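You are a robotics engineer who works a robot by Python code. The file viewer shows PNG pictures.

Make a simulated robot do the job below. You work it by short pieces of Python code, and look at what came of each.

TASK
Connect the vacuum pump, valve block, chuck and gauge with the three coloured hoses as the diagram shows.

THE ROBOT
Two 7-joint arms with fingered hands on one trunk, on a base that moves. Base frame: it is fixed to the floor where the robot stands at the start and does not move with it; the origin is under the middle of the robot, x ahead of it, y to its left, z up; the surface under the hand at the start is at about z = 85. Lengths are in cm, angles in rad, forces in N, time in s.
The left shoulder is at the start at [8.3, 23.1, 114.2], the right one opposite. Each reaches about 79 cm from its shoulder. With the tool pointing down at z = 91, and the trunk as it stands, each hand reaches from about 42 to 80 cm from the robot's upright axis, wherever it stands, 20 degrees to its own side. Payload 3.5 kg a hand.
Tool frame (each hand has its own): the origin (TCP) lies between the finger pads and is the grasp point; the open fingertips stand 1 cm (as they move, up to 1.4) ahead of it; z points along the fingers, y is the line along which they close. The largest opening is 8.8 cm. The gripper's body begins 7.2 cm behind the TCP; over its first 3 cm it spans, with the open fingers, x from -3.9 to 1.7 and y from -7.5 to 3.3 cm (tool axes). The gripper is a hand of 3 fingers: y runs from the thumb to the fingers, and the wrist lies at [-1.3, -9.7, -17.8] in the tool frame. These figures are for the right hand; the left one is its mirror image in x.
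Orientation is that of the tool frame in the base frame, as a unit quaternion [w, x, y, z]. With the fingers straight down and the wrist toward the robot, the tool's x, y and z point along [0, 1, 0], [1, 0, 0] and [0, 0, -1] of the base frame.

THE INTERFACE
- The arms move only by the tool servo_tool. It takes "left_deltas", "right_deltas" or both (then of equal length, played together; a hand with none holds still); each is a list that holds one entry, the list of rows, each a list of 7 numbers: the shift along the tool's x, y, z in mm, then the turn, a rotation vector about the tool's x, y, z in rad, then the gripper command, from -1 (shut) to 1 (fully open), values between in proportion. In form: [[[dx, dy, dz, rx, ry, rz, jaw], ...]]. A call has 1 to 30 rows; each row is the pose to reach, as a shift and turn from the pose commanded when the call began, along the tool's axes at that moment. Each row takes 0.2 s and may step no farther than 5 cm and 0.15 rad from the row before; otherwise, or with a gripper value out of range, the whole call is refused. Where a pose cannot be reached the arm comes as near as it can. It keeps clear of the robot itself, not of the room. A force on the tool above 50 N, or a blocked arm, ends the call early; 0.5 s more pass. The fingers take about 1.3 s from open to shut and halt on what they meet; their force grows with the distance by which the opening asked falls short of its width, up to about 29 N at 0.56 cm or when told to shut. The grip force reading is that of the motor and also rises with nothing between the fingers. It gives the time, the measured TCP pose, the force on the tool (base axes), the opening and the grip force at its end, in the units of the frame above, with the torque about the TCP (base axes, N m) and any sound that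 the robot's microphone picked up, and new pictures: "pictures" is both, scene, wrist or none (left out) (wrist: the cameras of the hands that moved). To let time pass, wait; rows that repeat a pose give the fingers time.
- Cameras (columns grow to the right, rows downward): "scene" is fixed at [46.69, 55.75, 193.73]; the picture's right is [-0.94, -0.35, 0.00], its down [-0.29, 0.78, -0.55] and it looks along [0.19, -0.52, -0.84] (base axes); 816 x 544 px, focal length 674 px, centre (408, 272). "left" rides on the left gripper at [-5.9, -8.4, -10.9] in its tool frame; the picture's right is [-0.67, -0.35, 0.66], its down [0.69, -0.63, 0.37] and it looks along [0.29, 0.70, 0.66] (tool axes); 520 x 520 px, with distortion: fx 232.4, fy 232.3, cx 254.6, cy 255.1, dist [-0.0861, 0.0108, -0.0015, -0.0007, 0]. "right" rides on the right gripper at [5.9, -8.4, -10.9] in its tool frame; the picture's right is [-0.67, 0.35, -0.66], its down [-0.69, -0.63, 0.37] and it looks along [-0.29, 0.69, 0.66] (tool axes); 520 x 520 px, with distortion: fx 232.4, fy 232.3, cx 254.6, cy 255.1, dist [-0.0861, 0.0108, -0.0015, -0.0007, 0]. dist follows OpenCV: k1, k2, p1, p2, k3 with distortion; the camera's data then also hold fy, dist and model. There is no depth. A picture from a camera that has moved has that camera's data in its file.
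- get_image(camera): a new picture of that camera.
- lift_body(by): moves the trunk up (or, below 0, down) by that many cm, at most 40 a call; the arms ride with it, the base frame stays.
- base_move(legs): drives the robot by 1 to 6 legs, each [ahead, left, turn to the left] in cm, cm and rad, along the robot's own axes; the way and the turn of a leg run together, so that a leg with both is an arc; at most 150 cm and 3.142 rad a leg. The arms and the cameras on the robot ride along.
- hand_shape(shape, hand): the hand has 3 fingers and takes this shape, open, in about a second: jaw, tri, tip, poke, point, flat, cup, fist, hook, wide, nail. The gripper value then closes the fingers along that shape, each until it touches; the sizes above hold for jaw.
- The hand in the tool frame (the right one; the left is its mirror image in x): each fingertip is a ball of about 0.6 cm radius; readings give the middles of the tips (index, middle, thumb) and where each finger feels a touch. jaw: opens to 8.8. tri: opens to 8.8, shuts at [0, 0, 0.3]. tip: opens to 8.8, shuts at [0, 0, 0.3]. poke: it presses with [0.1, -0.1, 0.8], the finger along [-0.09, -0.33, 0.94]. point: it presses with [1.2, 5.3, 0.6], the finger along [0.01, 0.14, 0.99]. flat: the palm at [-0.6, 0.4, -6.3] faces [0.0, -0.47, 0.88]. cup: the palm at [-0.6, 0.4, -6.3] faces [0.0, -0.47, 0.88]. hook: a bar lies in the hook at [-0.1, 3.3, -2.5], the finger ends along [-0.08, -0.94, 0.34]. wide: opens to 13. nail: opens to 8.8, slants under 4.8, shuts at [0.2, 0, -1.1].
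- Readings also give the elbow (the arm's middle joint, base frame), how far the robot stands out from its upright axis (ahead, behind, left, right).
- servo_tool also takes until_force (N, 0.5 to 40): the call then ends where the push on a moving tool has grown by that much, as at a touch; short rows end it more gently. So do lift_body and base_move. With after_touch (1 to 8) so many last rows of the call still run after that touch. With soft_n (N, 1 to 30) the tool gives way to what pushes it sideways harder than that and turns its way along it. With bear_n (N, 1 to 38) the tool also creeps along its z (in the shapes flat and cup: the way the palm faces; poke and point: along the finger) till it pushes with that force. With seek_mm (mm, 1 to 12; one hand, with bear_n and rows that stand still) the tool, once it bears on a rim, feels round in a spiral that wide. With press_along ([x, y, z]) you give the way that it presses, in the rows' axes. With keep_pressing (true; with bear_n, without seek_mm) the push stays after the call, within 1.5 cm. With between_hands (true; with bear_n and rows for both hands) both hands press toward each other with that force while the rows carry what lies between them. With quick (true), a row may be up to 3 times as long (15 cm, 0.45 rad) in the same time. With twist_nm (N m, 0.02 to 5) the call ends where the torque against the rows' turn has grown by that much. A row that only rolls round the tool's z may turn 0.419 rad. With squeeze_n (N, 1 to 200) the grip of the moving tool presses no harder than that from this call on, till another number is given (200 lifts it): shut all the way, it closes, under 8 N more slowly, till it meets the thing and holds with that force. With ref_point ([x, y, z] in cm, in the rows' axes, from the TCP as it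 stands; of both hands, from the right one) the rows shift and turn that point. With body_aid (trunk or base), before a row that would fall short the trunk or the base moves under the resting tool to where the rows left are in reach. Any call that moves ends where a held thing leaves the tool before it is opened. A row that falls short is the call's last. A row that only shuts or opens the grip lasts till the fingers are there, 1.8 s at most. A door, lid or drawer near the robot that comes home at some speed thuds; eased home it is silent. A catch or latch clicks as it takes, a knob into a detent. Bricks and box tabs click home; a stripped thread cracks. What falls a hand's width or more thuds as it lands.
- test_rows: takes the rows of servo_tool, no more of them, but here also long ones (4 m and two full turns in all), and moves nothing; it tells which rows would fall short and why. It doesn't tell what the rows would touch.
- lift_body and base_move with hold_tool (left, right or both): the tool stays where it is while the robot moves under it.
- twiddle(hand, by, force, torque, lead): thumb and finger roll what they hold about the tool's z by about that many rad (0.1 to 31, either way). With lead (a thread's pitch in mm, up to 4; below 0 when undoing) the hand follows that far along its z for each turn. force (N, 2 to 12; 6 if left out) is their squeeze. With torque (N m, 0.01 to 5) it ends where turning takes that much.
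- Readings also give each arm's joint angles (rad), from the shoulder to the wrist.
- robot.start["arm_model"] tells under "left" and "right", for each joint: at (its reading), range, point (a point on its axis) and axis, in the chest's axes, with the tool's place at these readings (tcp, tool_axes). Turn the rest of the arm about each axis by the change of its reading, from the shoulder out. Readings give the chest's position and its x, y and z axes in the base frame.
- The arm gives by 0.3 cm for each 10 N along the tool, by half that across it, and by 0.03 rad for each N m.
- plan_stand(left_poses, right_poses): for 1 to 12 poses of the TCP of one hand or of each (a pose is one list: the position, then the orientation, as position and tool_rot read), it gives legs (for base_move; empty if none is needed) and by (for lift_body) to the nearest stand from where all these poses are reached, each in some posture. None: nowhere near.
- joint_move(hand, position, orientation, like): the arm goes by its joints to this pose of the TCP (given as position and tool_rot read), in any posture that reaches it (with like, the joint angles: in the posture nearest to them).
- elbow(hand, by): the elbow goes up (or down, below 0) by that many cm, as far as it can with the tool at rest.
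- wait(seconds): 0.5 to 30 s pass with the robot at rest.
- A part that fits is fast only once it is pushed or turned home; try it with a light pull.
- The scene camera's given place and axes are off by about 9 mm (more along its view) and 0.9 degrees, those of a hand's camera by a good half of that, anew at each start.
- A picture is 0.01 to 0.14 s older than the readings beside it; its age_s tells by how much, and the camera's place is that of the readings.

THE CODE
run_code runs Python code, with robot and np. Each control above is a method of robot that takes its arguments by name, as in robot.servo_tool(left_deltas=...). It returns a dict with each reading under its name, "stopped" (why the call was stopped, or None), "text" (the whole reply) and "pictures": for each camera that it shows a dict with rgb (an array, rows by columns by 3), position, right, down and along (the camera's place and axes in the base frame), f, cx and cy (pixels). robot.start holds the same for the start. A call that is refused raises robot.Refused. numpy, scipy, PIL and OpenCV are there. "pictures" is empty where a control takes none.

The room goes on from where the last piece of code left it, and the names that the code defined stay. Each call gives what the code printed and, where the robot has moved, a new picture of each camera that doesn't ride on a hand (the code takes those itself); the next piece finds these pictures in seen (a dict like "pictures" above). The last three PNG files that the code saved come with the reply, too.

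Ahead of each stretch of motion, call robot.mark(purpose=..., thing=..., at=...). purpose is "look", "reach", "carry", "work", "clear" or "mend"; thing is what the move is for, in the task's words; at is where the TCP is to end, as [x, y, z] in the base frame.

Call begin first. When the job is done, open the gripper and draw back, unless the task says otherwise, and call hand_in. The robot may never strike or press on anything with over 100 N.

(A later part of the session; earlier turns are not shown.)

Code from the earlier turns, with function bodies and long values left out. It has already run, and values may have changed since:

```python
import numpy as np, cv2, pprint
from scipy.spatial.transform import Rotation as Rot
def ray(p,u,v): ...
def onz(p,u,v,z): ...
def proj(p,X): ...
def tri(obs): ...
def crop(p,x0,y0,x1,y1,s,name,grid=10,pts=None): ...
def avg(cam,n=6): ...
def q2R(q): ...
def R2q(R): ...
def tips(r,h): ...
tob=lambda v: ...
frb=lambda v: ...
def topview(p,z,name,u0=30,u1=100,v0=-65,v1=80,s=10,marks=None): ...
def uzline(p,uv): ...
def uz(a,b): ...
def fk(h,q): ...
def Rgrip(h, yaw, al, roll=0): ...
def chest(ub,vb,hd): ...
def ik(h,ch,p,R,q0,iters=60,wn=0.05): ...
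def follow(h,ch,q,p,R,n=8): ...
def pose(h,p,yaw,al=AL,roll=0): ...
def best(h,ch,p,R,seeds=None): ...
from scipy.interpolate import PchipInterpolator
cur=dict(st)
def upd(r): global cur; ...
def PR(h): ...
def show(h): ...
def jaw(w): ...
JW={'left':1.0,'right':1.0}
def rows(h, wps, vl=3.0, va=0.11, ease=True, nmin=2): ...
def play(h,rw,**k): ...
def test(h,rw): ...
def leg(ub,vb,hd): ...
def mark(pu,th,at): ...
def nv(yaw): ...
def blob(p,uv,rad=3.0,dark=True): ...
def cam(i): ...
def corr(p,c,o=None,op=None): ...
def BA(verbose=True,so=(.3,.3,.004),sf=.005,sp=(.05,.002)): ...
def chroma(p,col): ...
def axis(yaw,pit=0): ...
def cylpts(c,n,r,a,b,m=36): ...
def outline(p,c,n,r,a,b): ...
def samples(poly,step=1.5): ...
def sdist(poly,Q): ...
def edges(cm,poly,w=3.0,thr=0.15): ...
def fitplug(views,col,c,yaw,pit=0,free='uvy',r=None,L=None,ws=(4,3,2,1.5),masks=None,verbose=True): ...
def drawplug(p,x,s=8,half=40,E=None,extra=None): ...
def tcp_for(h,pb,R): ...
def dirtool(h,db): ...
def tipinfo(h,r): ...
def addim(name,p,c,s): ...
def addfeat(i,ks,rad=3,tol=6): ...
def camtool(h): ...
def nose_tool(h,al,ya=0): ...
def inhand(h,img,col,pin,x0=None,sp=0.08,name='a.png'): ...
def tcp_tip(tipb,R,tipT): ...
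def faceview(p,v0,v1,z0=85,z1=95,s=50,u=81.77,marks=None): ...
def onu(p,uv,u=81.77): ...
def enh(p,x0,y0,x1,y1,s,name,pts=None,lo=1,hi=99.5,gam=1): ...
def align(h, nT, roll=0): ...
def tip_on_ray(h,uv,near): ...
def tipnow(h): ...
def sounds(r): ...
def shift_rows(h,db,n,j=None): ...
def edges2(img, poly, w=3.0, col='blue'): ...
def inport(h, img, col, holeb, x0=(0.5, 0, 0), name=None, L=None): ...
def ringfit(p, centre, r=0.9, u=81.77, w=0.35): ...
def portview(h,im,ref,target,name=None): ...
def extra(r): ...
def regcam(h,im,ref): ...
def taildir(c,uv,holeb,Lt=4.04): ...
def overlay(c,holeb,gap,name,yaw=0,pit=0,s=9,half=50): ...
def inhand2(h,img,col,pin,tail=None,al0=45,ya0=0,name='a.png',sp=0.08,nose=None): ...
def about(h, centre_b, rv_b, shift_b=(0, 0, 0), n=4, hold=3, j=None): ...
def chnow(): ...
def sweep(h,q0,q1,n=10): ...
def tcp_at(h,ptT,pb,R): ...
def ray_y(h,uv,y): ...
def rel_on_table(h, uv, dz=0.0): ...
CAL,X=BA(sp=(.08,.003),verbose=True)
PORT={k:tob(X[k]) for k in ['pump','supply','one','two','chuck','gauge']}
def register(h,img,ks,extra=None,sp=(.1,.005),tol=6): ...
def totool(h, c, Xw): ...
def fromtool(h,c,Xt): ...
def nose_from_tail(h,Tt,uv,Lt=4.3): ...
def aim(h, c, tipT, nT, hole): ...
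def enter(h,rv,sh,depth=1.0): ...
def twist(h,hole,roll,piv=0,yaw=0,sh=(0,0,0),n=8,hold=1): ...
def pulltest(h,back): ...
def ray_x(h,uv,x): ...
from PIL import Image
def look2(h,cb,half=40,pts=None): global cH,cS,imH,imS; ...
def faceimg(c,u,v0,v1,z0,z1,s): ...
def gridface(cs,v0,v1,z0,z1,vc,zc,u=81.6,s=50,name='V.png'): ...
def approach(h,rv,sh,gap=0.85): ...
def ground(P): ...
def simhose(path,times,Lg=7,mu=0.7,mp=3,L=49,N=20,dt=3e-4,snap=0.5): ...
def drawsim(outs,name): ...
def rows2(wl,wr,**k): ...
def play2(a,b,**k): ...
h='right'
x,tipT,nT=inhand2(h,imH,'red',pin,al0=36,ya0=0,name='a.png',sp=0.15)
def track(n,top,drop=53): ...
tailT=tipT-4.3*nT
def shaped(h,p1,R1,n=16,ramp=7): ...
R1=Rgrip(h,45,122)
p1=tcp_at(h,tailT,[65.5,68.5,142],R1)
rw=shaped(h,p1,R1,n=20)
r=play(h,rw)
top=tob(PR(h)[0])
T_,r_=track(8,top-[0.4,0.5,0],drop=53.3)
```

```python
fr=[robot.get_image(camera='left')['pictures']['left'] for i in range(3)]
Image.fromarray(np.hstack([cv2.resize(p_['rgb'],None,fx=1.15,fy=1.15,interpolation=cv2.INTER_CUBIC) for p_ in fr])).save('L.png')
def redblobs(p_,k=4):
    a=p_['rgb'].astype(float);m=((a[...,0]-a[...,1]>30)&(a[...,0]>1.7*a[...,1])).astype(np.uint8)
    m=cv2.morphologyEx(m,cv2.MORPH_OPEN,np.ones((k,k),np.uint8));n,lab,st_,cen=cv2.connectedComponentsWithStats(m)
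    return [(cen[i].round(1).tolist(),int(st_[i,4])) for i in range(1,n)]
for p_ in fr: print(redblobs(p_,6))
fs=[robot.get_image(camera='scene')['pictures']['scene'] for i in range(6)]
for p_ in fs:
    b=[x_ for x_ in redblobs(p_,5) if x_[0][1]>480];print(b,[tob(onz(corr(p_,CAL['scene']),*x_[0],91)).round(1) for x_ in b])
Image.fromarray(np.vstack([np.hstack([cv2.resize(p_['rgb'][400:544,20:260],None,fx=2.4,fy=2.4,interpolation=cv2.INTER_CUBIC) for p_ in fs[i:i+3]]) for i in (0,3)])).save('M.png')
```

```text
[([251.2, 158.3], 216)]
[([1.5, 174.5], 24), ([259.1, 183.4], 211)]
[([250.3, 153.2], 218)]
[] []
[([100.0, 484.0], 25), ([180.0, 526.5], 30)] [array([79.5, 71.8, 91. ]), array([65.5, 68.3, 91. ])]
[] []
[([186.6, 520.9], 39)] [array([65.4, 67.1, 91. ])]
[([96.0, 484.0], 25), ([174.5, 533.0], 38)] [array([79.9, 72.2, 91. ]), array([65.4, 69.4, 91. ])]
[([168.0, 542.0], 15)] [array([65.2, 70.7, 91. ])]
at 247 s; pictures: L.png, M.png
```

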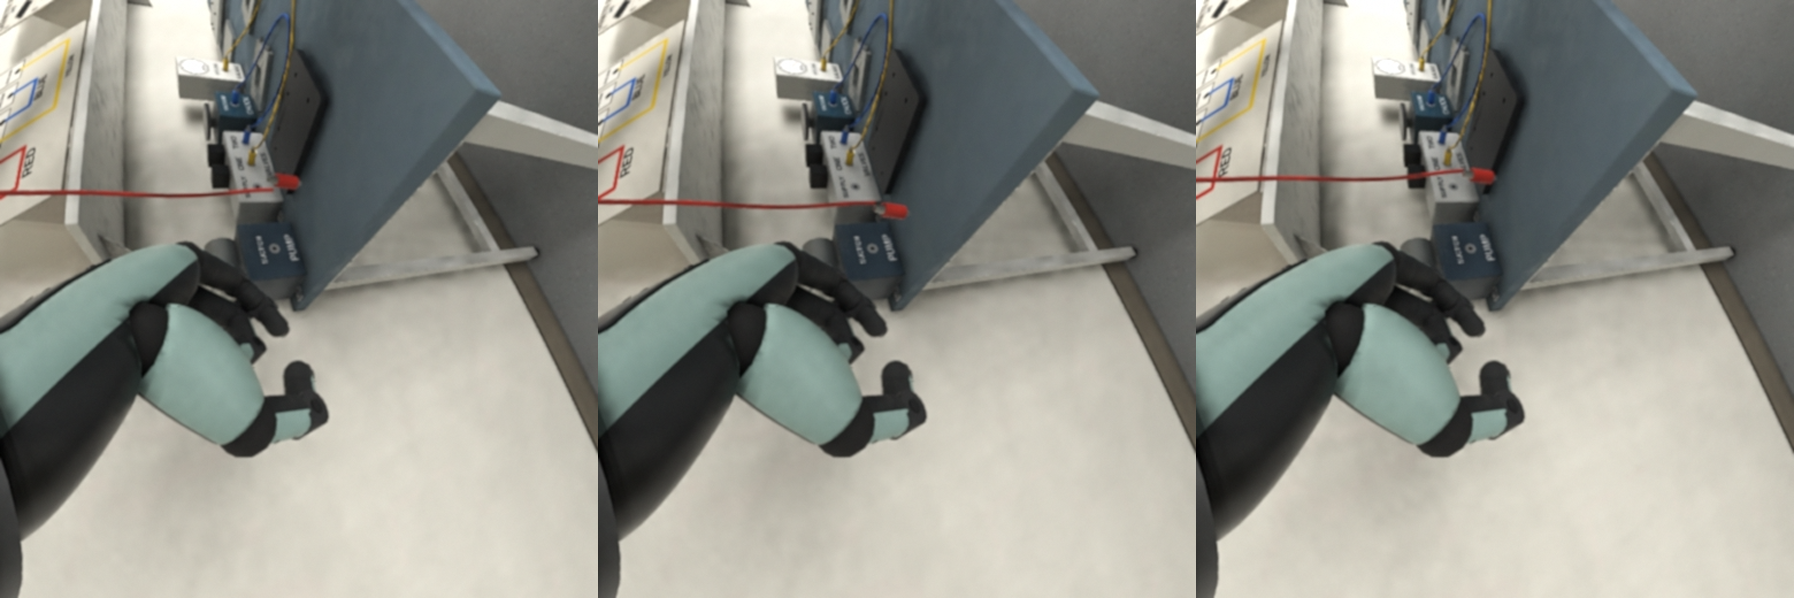

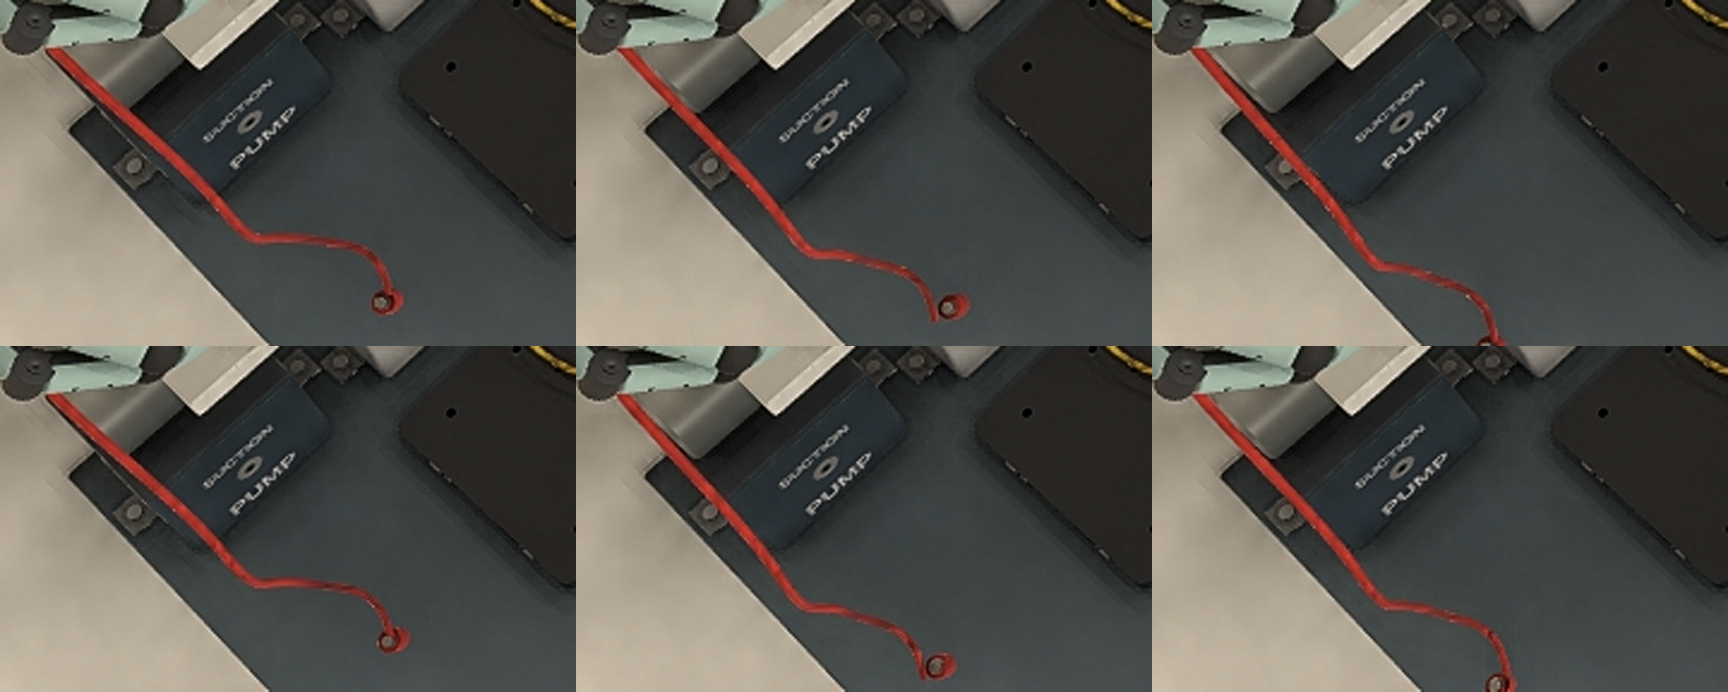

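```python
cL=corr(fr[0],CAL['left']);o,d=ray(cL,254,165);o=tob(o);d=tob(d);s=((np.array([65.4,69.3])-o[:2])@d[:2])/(d[:2]@d[:2]);print(o+s*d)
def tw(tail,yaw,a,roll=0):
    R_=Rgrip(h,yaw,a,roll);return (tcp_at(h,tailT,tail,R_),R_,None)
wp=[tw([65,67.8,139.3],45,123),tw([63.5,65,136.5],46,125),tw([58,56.5,131],48,128),tw([54.3,48,122],50,124)]
rw=rows(h,wp,vl=1.9,va=0.08);t=robot.test_rows(right_deltas=[rw])['text'];print(len(rw),t[:300])
if t.startswith('every'):
    r=play(h,rw);print(r.get('heard'))
    imL=avg('left',2);Image.fromarray(cv2.resize(imL['rgb'],None,fx=1.7,fy=1.7,interpolation=cv2.INTER_CUBIC)).save('L.png')
```

```text
[65.357 69.255 92.08 ]
19 every row is in reach
right fingertips at the last pose, as now bent (base frame): [[66.5, 28.4, 123.5], [63.7, 25.5, 122.0], [67.4, 26.5, 123.3]]
right t 252.7 stop None | tcp [ 54.608  48.372 124.36 ] F [ 0.065 -0.189  0.3  ] open 0.82 grip 10.9
   q [1.023, 0.794, -0.508, 2.162, -0.506, 0.311, -0.075] elbow [ 42.9   7.4 101.1] stand [12.2 47.2] -0.2 chest z 112.44
None
at 254 s; pictures: scene, L.png
```

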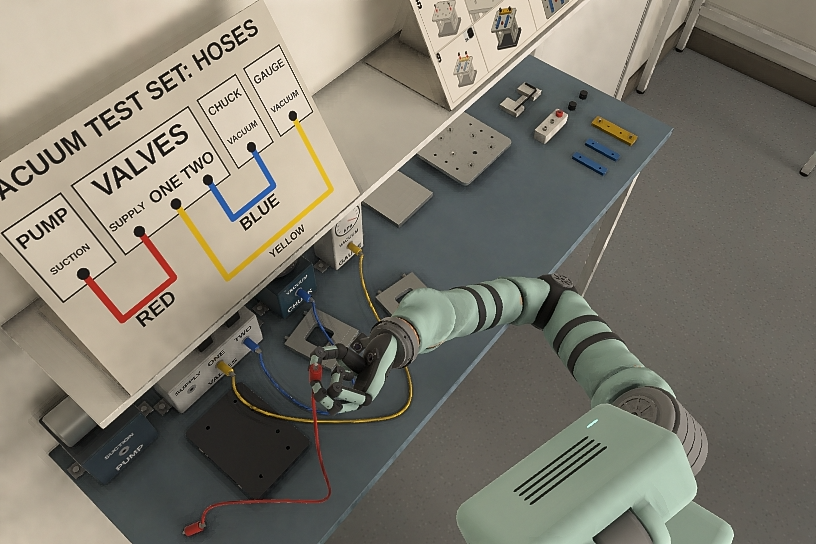

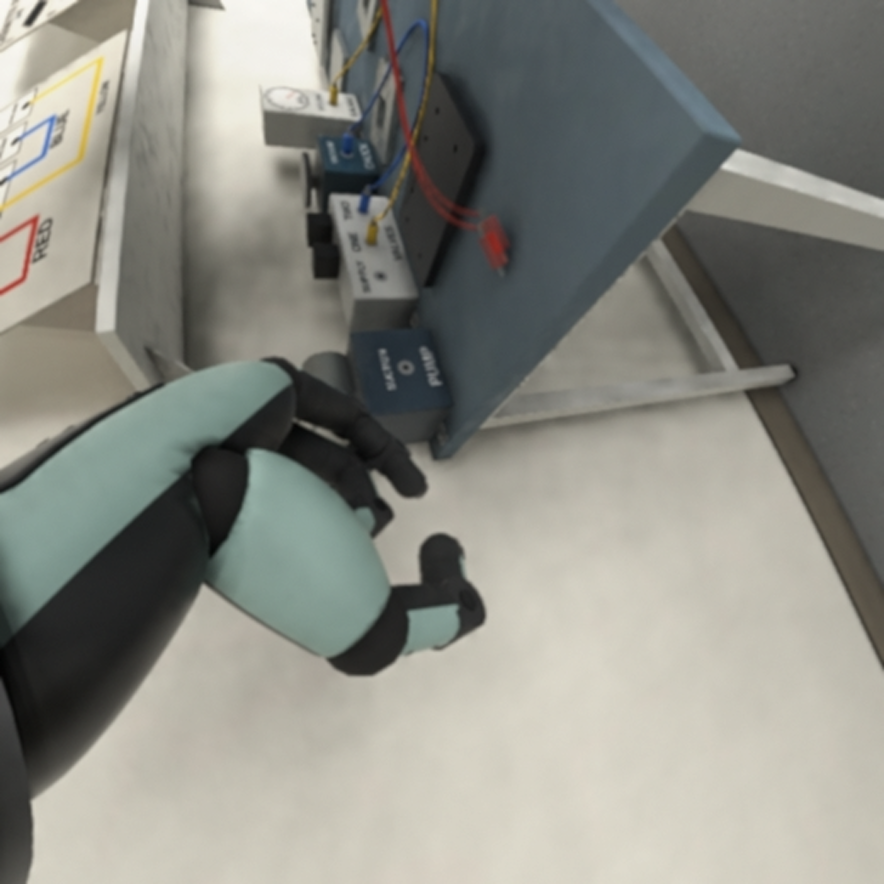

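```python
imH=avg(h,3);ft=np.array(cur[h+'_fingertips']);pin=(ft[0]+ft[2])/2
x,tipT,nT=inhand2(h,imH,'red',pin,al0=30,ya0=0,name='a.png',sp=0.15)
sup=np.array(PORT['supply']);tailT=tipT-4.3*nT
Ra=Rgrip(h,0,29,-3);pf=tcp_tip(sup+[-5,0,0.1],Ra,tipT)
wp=[tw([55.3,44,109.5],46,108),tw([62,46,98],32,78),tw([69,51.3,92],9,46,-2),(pf,Ra,None)]
rw=rows(h,wp,vl=2.2,va=0.11);t=robot.test_rows(right_deltas=[rw])['text'];print(len(rw),t[:300])
p,R=PR(h)
for wn in (0,0.02):
    q=cur['right_joint angles'];L_=[]
    for row in rw:
        q,e,pts,m=ik(h,chnow(),p+R@np.array(row[:3])/10,R@Rot.from_rotvec(row[3:6]).as_matrix(),q,wn=wn,iters=8);L_.append(pts[3].round(0).tolist())
    print(wn,L_[::3],q.round(2))
imS=avg('scene',2);topview(corr(imS,CAL['scene']),85.6,'T.png',44,86,30,78,18);
```

```text
centre [-0.267 -0.077 -0.844] tilt 25.8 yaw 0.3 pinch behind centre 0.63 nose tip [-2.198 -0.065  0.088] n 38 med 0.3
25 every row is in reach
right fingertips at the last pose, as now bent (base frame): [[87.5, 26.6, 89.3], [86.2, 26.1, 93.3], [86.9, 24.6, 89.6]]
0 [[42.0, 7.0, 100.0], [39.0, 4.0, 99.0], [37.0, 2.0, 100.0], [38.0, 1.0, 102.0], [41.0, 3.0, 107.0], [46.0, 7.0, 113.0], [49.0, 15.0, 119.0], [49.0, 24.0, 123.0], [49.0, 31.0, 123.0]] [ 2.14  0.27 -2.46  1.19  0.64  0.26  0.91]
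0.02 [[42.0, 7.0, 100.0], [39.0, 4.0, 99.0], [37.0, 2.0, 100.0], [38.0, 1.0, 102.0], [41.0, 3.0, 107.0], [46.0, 7.0, 113.0], [49.0, 15.0, 119.0], [49.0, 24.0, 123.0], [49.0, 31.0, 123.0]] [ 2.14  0.27 -2.45  1.19  0.63  0.26  0.91]
at 262 s; pictures: scene, a.png, T.png
```

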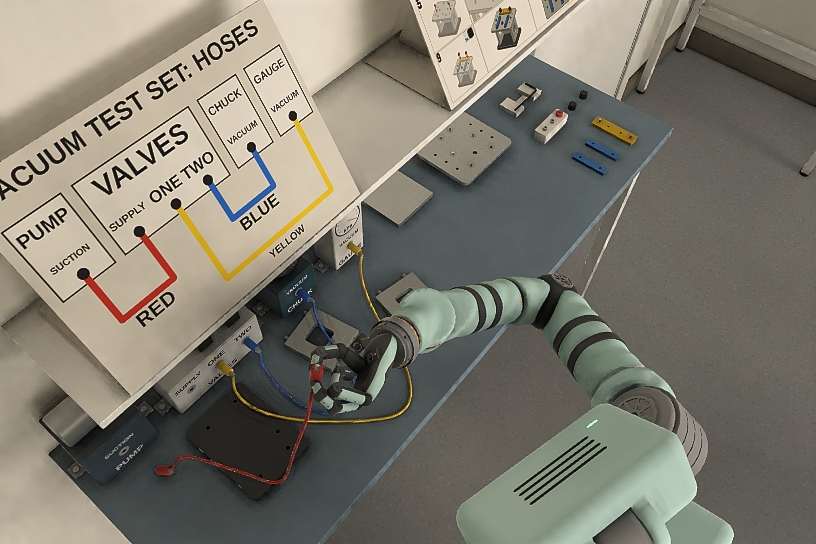

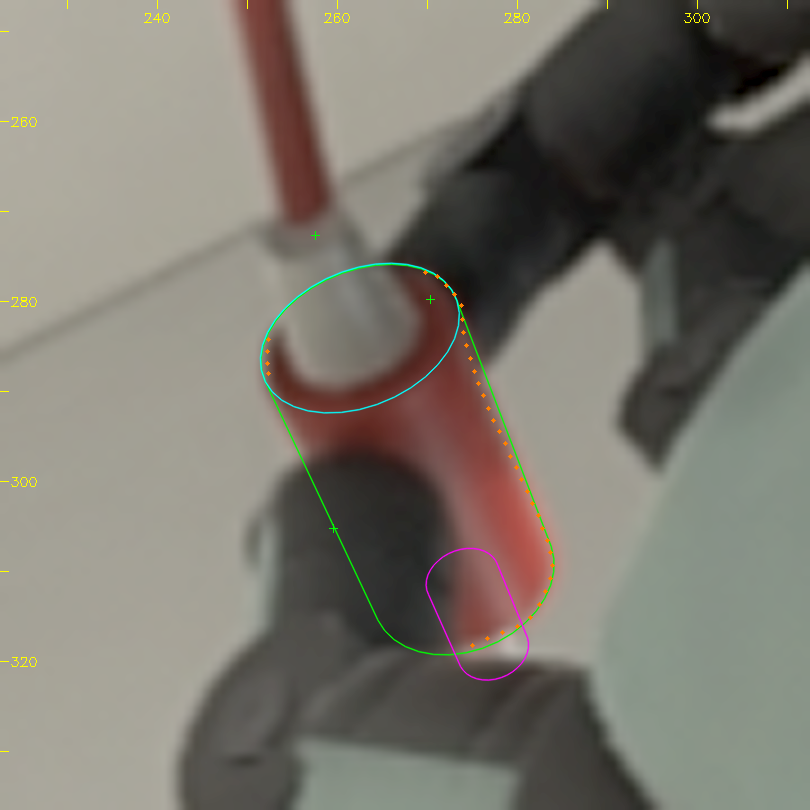

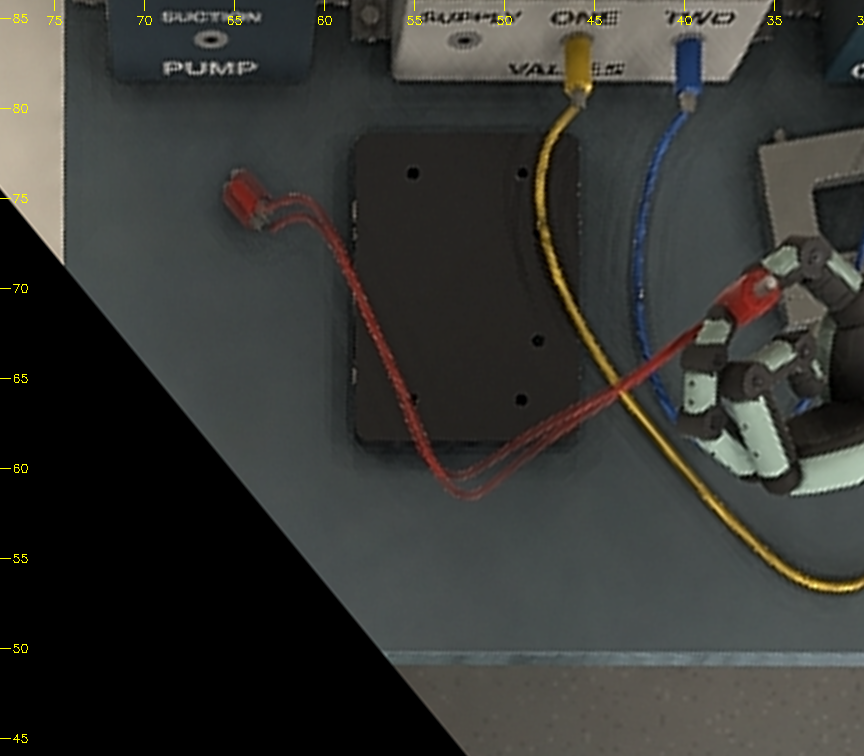

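```python
fs=[robot.get_image(camera='scene')['pictures']['scene'] for i in range(6)]
for p_ in fs:
    b=[x_ for x_ in redblobs(p_,5) if x_[0][1]>400];print(b,[tob(onz(corr(p_,CAL['scene']),*x_[0],85.9)).round(1) for x_ in b])
Image.fromarray(np.vstack([np.hstack([cv2.resize(p_['rgb'][344:544,100:350],None,fx=2.3,fy=2.3,interpolation=cv2.INTER_CUBIC) for p_ in fs[i:i+3]]) for i in (0,3)])).save('M.png')
imL=avg('left',1);Image.fromarray(cv2.resize(imL['rgb'],None,fx=1.7,fy=1.7,interpolation=cv2.INTER_CUBIC)).save('L.png')
```

```text
[([179.2, 450.0], 90)] [array([76.8, 60.6, 85.9])]
[([173.2, 445.4], 96)] [array([78.2, 60.7, 85.9])]
[([170.0, 441.7], 89)] [array([79.1, 60.6, 85.9])]
[([168.2, 438.9], 89)] [array([79.7, 60.5, 85.9])]
[([168.2, 436.9], 87)] [array([79.9, 60.3, 85.9])]
[([167.7, 434.9], 82)] [array([80.3, 60.1, 85.9])]
at 270 s; pictures: M.png, L.png
```

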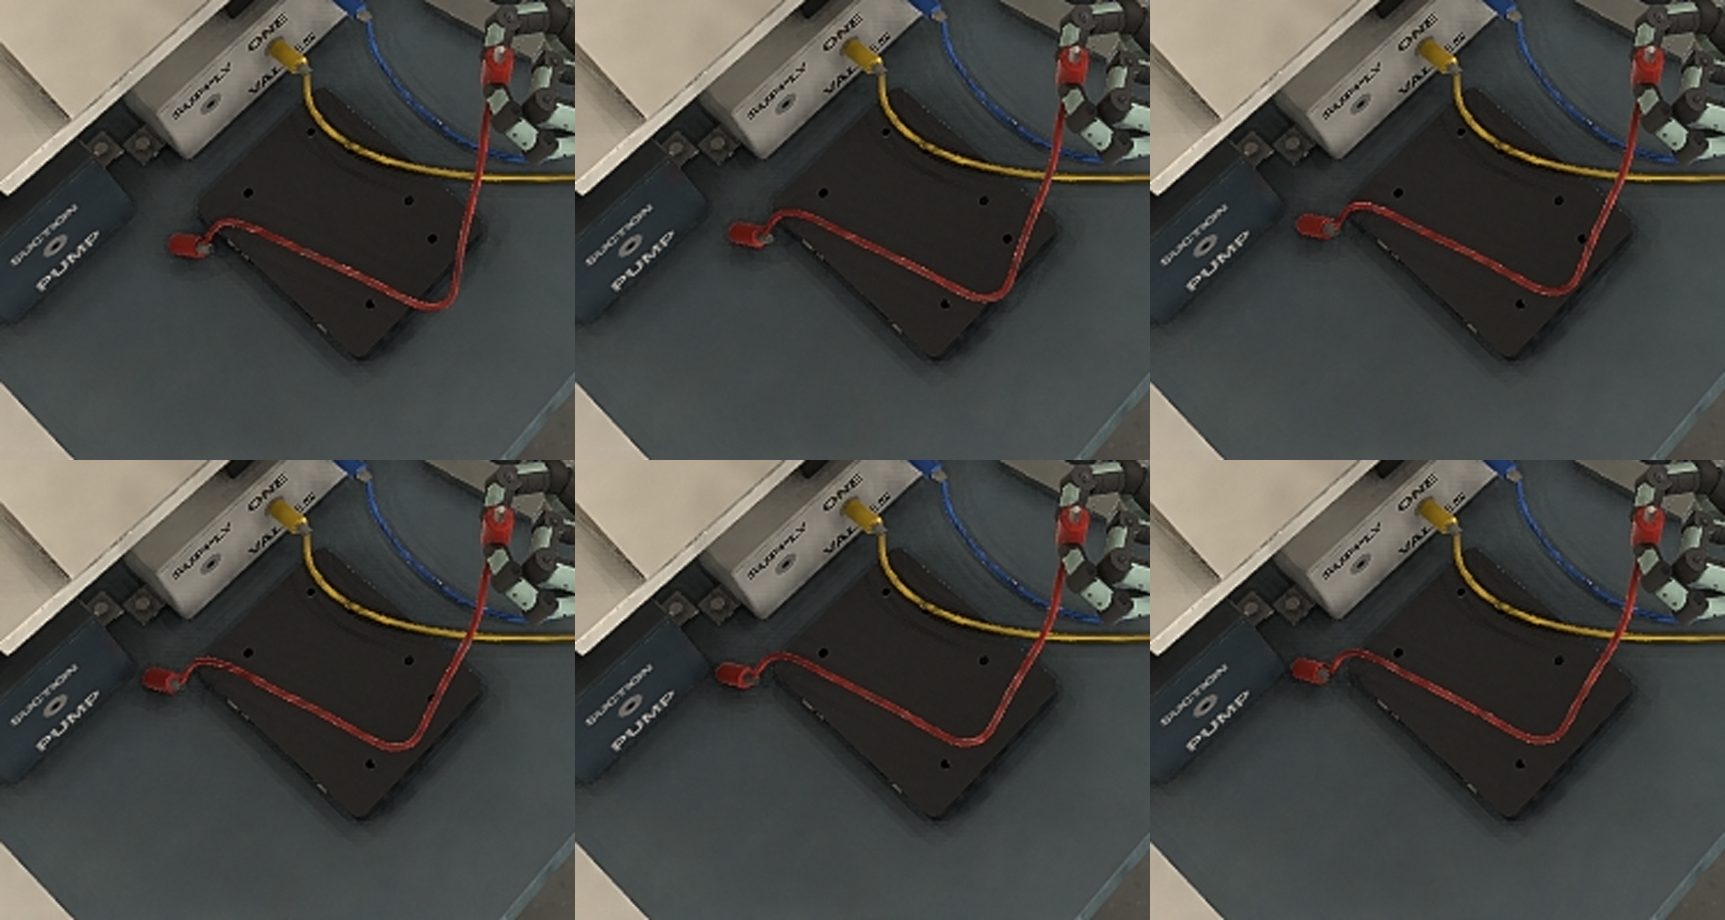

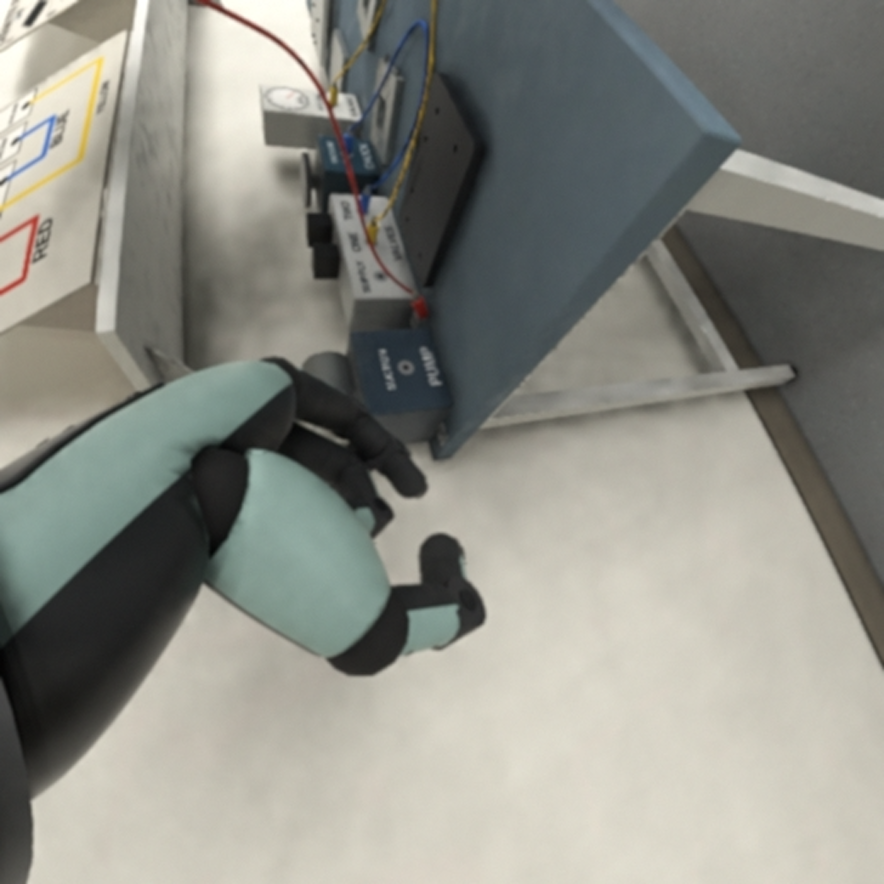

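```python
t0_=tob(PR(h)[0]+PR(h)[1]@tailT);print(t0_)
tr=np.array([t0_,(55.5,49,110),(60,51.5,100),(68,55,93.5),(75,57.5,90),(78.3,59.6,87.5)])
s_=np.r_[0,np.cumsum(np.linalg.norm(np.diff(tr,axis=0),axis=1))];print(s_[-1])
init=np.vstack([PchipInterpolator(s_,tr,axis=0)(np.linspace(0,s_[-1],21)),[79.9,60.3,86.6],[81.3,61,85.9]])
P1=[t0_,(55.5,60,124.5),(56,70,129),(55.5,72.5,134),(54.5,65,130),(53.5,53,120),(55.3,45,108),(62,46,97.5),(69,51.3,92),(72.4,52.8,89.6),(78.2,52.8,89.6)]
P2=[t0_,(55.5,60,124.5),(56,70,129),(54,72,134.5),(53,65,129),(53,53,119),(55.3,46,107),(62,47,97),(69,51.3,92),(72.4,52.8,89.6),(78.2,52.8,89.6)]
P3=[t0_,(55.5,60,124.5),(56,70,129),(55,73,133),(53,66,127),(53,55,117),(55.3,48,106),(62,48,97),(69,51.3,92),(72.4,52.8,89.6),(78.2,52.8,89.6)]
tt=[0,1.1,2.1,3,3.9,5,6.1,7.1,7.9,8.4,9.2]
outs=[simhose2(p_,tt,Lg=Lg,mp=5,init=init,L=48.5) for Lg in (7,11) for p_ in (P1,P2,P3)]
drawsim(outs,'M.png')
```

```text
[ 54.33   47.924 121.972]
47.06781139591894
<string>:14: RuntimeWarning: overflow encountered in square
numpy/_core/_methods.py:51: RuntimeWarning: overflow encountered in reduce
  return umr_sum(a, axis, dtype, out, keepdims, initial, where)
<string>:9: RuntimeWarning: overflow encountered in multiply
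<string>:10: RuntimeWarning: invalid value encountered in multiply
Traceback (most recent call last):
  File "code134", line 10, in <module>
    drawsim(outs,'M.png')
    ~~~~~~~^^^^^^^^^^^^^^
  File "code116", line 31, in drawsim
    cv2.polylines(im,[np.array([P(*a[:2]) for a in X_])],False,col,2 if last else 1);cv2.line(im,P(*X_[-3,:2]),P(*X_[-1,:2]),col,6 if last else 2);cv2.circle(im,P(*X_[0,:2]),3,(0,150,0),-1)
                                ~^^^^^^^^
  File "code116", line 26, in <lambda>
    s=9;im=np.full((int(48*s),int(55*s),3),255,np.uint8);P=lambda u,v:(int((85-v)*s),int((85-u)*s))
                                                                       ~~~^^^^^^^^^^
ValueError: cannot convert float NaN to integer
at 270 s; pictures: none, as the robot has not moved
```

```python
outs=outs[:3]+[simhose2(p_,tt,Lg=10,mp=5,init=init,L=48.5,dt=1.3e-4) for p_ in (P1,P2,P3)]
outs=[o for o in outs if np.isfinite(o[-1]).all()];print(len(outs))
drawsim(outs,'M.png')
imS=avg('scene',1);topview(corr(imS,CAL['scene']),85.6,'T.png',44,86,30,78,18);
```

```text
6
at 270 s; pictures: M.png, T.png
```

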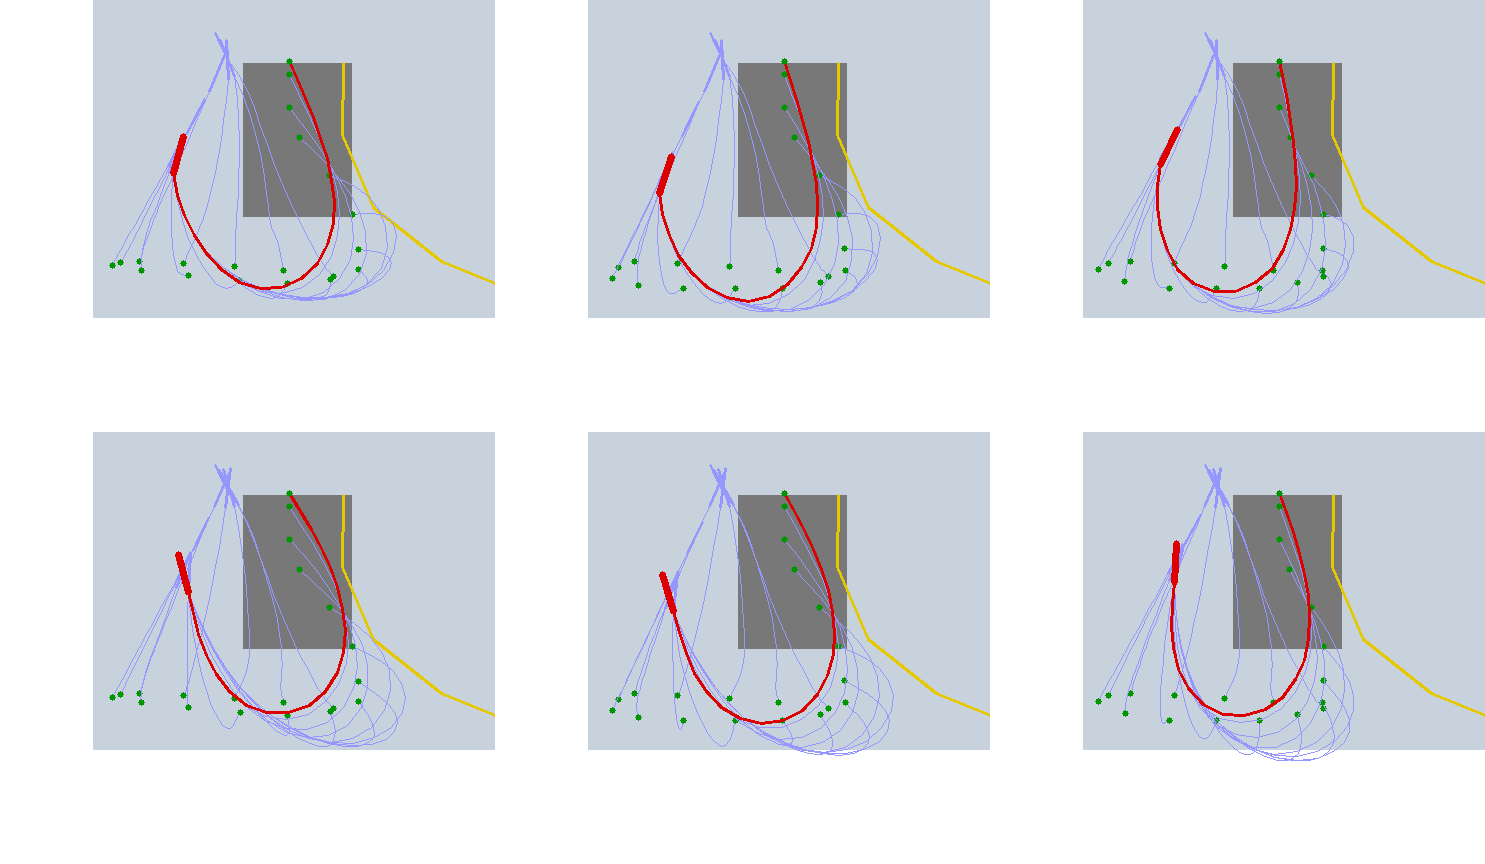

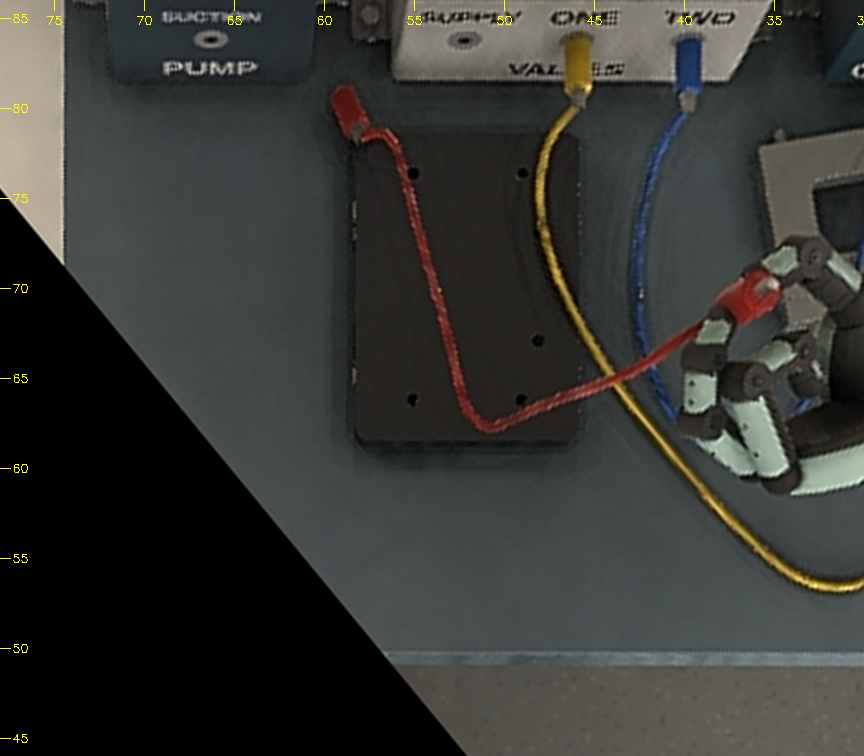

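```python
Ra=Rgrip(h,0,28,-3);pf=tcp_tip(sup+[-5,0,0.1],Ra,tipT)
wp1=[tw([55.8,60,124.5],48,130),tw([57,71.5,128.5],42,134),tw([55.5,74,134],42,134)]
wp2=[tw([54.5,66,130],46,134),tw([53.8,54,120],50,130),tw([55.5,45,108],46,108),tw([62,46,97.5],32,78),tw([69,51.3,92],9,46,-2),(pf,Ra,None)]
rw1=rows(h,wp1,vl=2.2,va=0.1);t=robot.test_rows(right_deltas=[rw1])['text'];print(len(rw1),t[:300])
p,R=PR(h)
chain=[[*map(float,R.T@(frb(p_)-p)*10),*map(float,Rot.from_matrix(R.T@R_).as_rotvec()),-1] for p_,R_,_ in wp1+wp2]
t2=robot.test_rows(right_deltas=[chain])['text'];print(t2[:400])
q=cur['right_joint angles']
for p_,R_,_ in wp1+wp2:
    q,e,pts,m=ik(h,chnow(),frb(p_),R_,q,wn=0.01);print(q.round(2),round(e,2),round(m,2),'elb',pts[3].round(0),'wr',pts[5].round(0))
```

```text
16 every row is in reach
right fingertips at the last pose, as now bent (base frame): [[75.8, 52.7, 135.2], [73.0, 50.3, 133.2], [76.5, 50.8, 135.2]]
every row is in reach
right fingertips at the last pose, as now bent (base frame): [[87.5, 26.6, 89.4], [86.3, 26.1, 93.3], [86.8, 24.6, 89.6]]
[ 1.24  0.43 -0.67  1.91 -0.61  0.16 -0.16] 0.0 0.61 elb [ 48.  19. 102.] wr [ 53.  43. 116.]
[ 1.44  0.07 -0.67  1.54 -0.71  0.08 -0.27] 0.0 0.47 elb [ 48.  31. 104.] wr [ 53.  55. 120.]
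[ 1.63  0.06 -0.68  1.45 -0.65 -0.02 -0.17] 0.0 0.46 elb [ 49.  33. 110.] wr [ 52.  58. 125.]
[ 1.43  0.28 -0.7   1.77 -0.62  0.03 -0.15] 0.0 0.68 elb [ 50.  26. 106.] wr [ 52.  50. 121.]
[ 1.01  0.54 -0.59  2.07 -0.64  0.31 -0.22] 0.0 0.44 elb [44. 14. 97.] wr [ 52.  37. 112.]
[ 0.78  0.93 -0.62  2.18 -0.58  0.38 -0.09] 0.0 0.34 elb [37.  3. 98.] wr [ 51.  27. 106.]
[ 1.3   1.06 -1.3   2.03 -0.41 -0.05  0.37] 0.0 0.48 elb [ 43.   4. 109.] wr [ 54.  30. 104.]
[ 1.97  0.64 -2.    1.61  0.4  -0.21  0.69] 0.0 0.57 elb [ 49.  20. 122.] wr [ 61.  41. 106.]
[ 2.16  0.25 -2.49  1.18  0.68  0.31  0.89] 0.0 0.07 elb [ 48.  32. 123.] wr [ 67.  44. 105.]
at 270 s; pictures: scene
```

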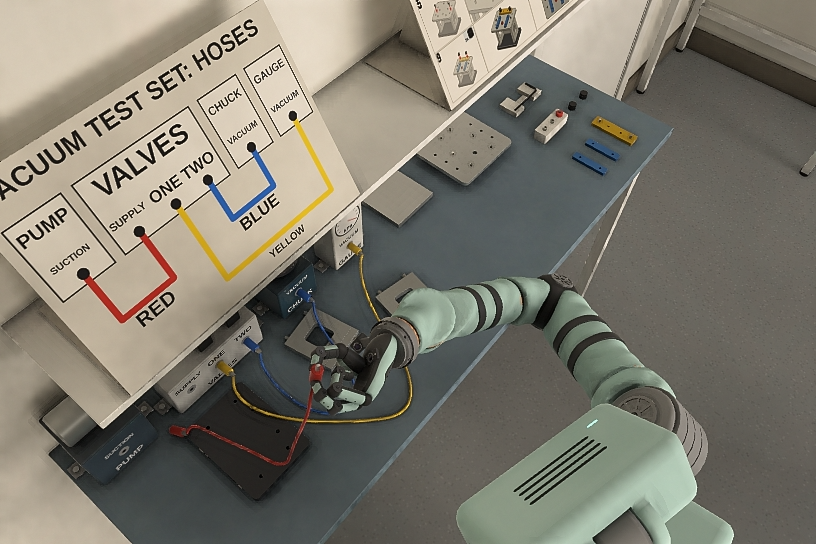

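```python
mark('mend','red hose',wp1[-1][0])
r=play(h,rw1)
mark('carry','red hose',[80,52.76,88.7])
rw=rows(h,wp2,vl=2.9,va=0.125);print(len(rw))
r=play(h,rw);tipinfo(h,r);print(r.get('heard'))
imH=avg(h,6);imL=avg('left',4);imS=avg('scene',2);cS=corr(imS,CAL['scene']);cL=corr(imL,CAL['left']);cH=corr(imH,CAL[h])
Image.fromarray(np.hstack([cv2.resize(i['rgb'],None,fx=1.7,fy=1.7,interpolation=cv2.INTER_CUBIC) for i in (imL,imH)])).save('L.png')
topview(cS,85.6,'T.png',44,86,30,78,18);
ft=np.array(cur[h+'_fingertips']);pin=(ft[0]+ft[2])/2
x,tipT,nT=inhand2(h,imH,'red',pin,al0=25,ya0=0,name='a.png',sp=0.12)
```

```text
right t 273.9 stop None | tcp [ 55.413  74.408 136.1  ] F [-0.563 -0.513 -0.6  ] open 0.86 grip 10.9
   q [1.646, 0.075, -0.698, 1.466, -0.593, -0.033, -0.194] elbow [ 48.9  33.1 110.4] stand [12.2 47.2] -0.2 chest z 112.34
29
right t 280.4 stop None | tcp [74.831 52.803 88.88 ] F [-0.247 -0.509 -1.   ] open 0.75 grip 10.6
   q [2.162, 0.265, -2.475, 1.194, 0.675, 0.29, 0.887] elbow [ 48.1  30.9 123.4] stand [12.2 47.2] -0.2 chest z 112.27
   tips [[0.5, 0.86, -0.95], [-0.64, -0.24, -5.02], [0.22, -1.14, -1.24]] touch [[0.36, 0.66, -1.03], None, [0.28, -0.78, -1.1]] 
   bench [[73.94, 53.69, 89.44], [74.05, 51.71, 89.92]]
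None
centre [-0.087 -0.071 -0.943] tilt 21.8 yaw 5.6 pinch behind centre 0.48 nose tip [-2.069  0.14  -0.15 ] n 35 med 0.06
at 282 s; pictures: scene, L.png, T.png, a.png
```

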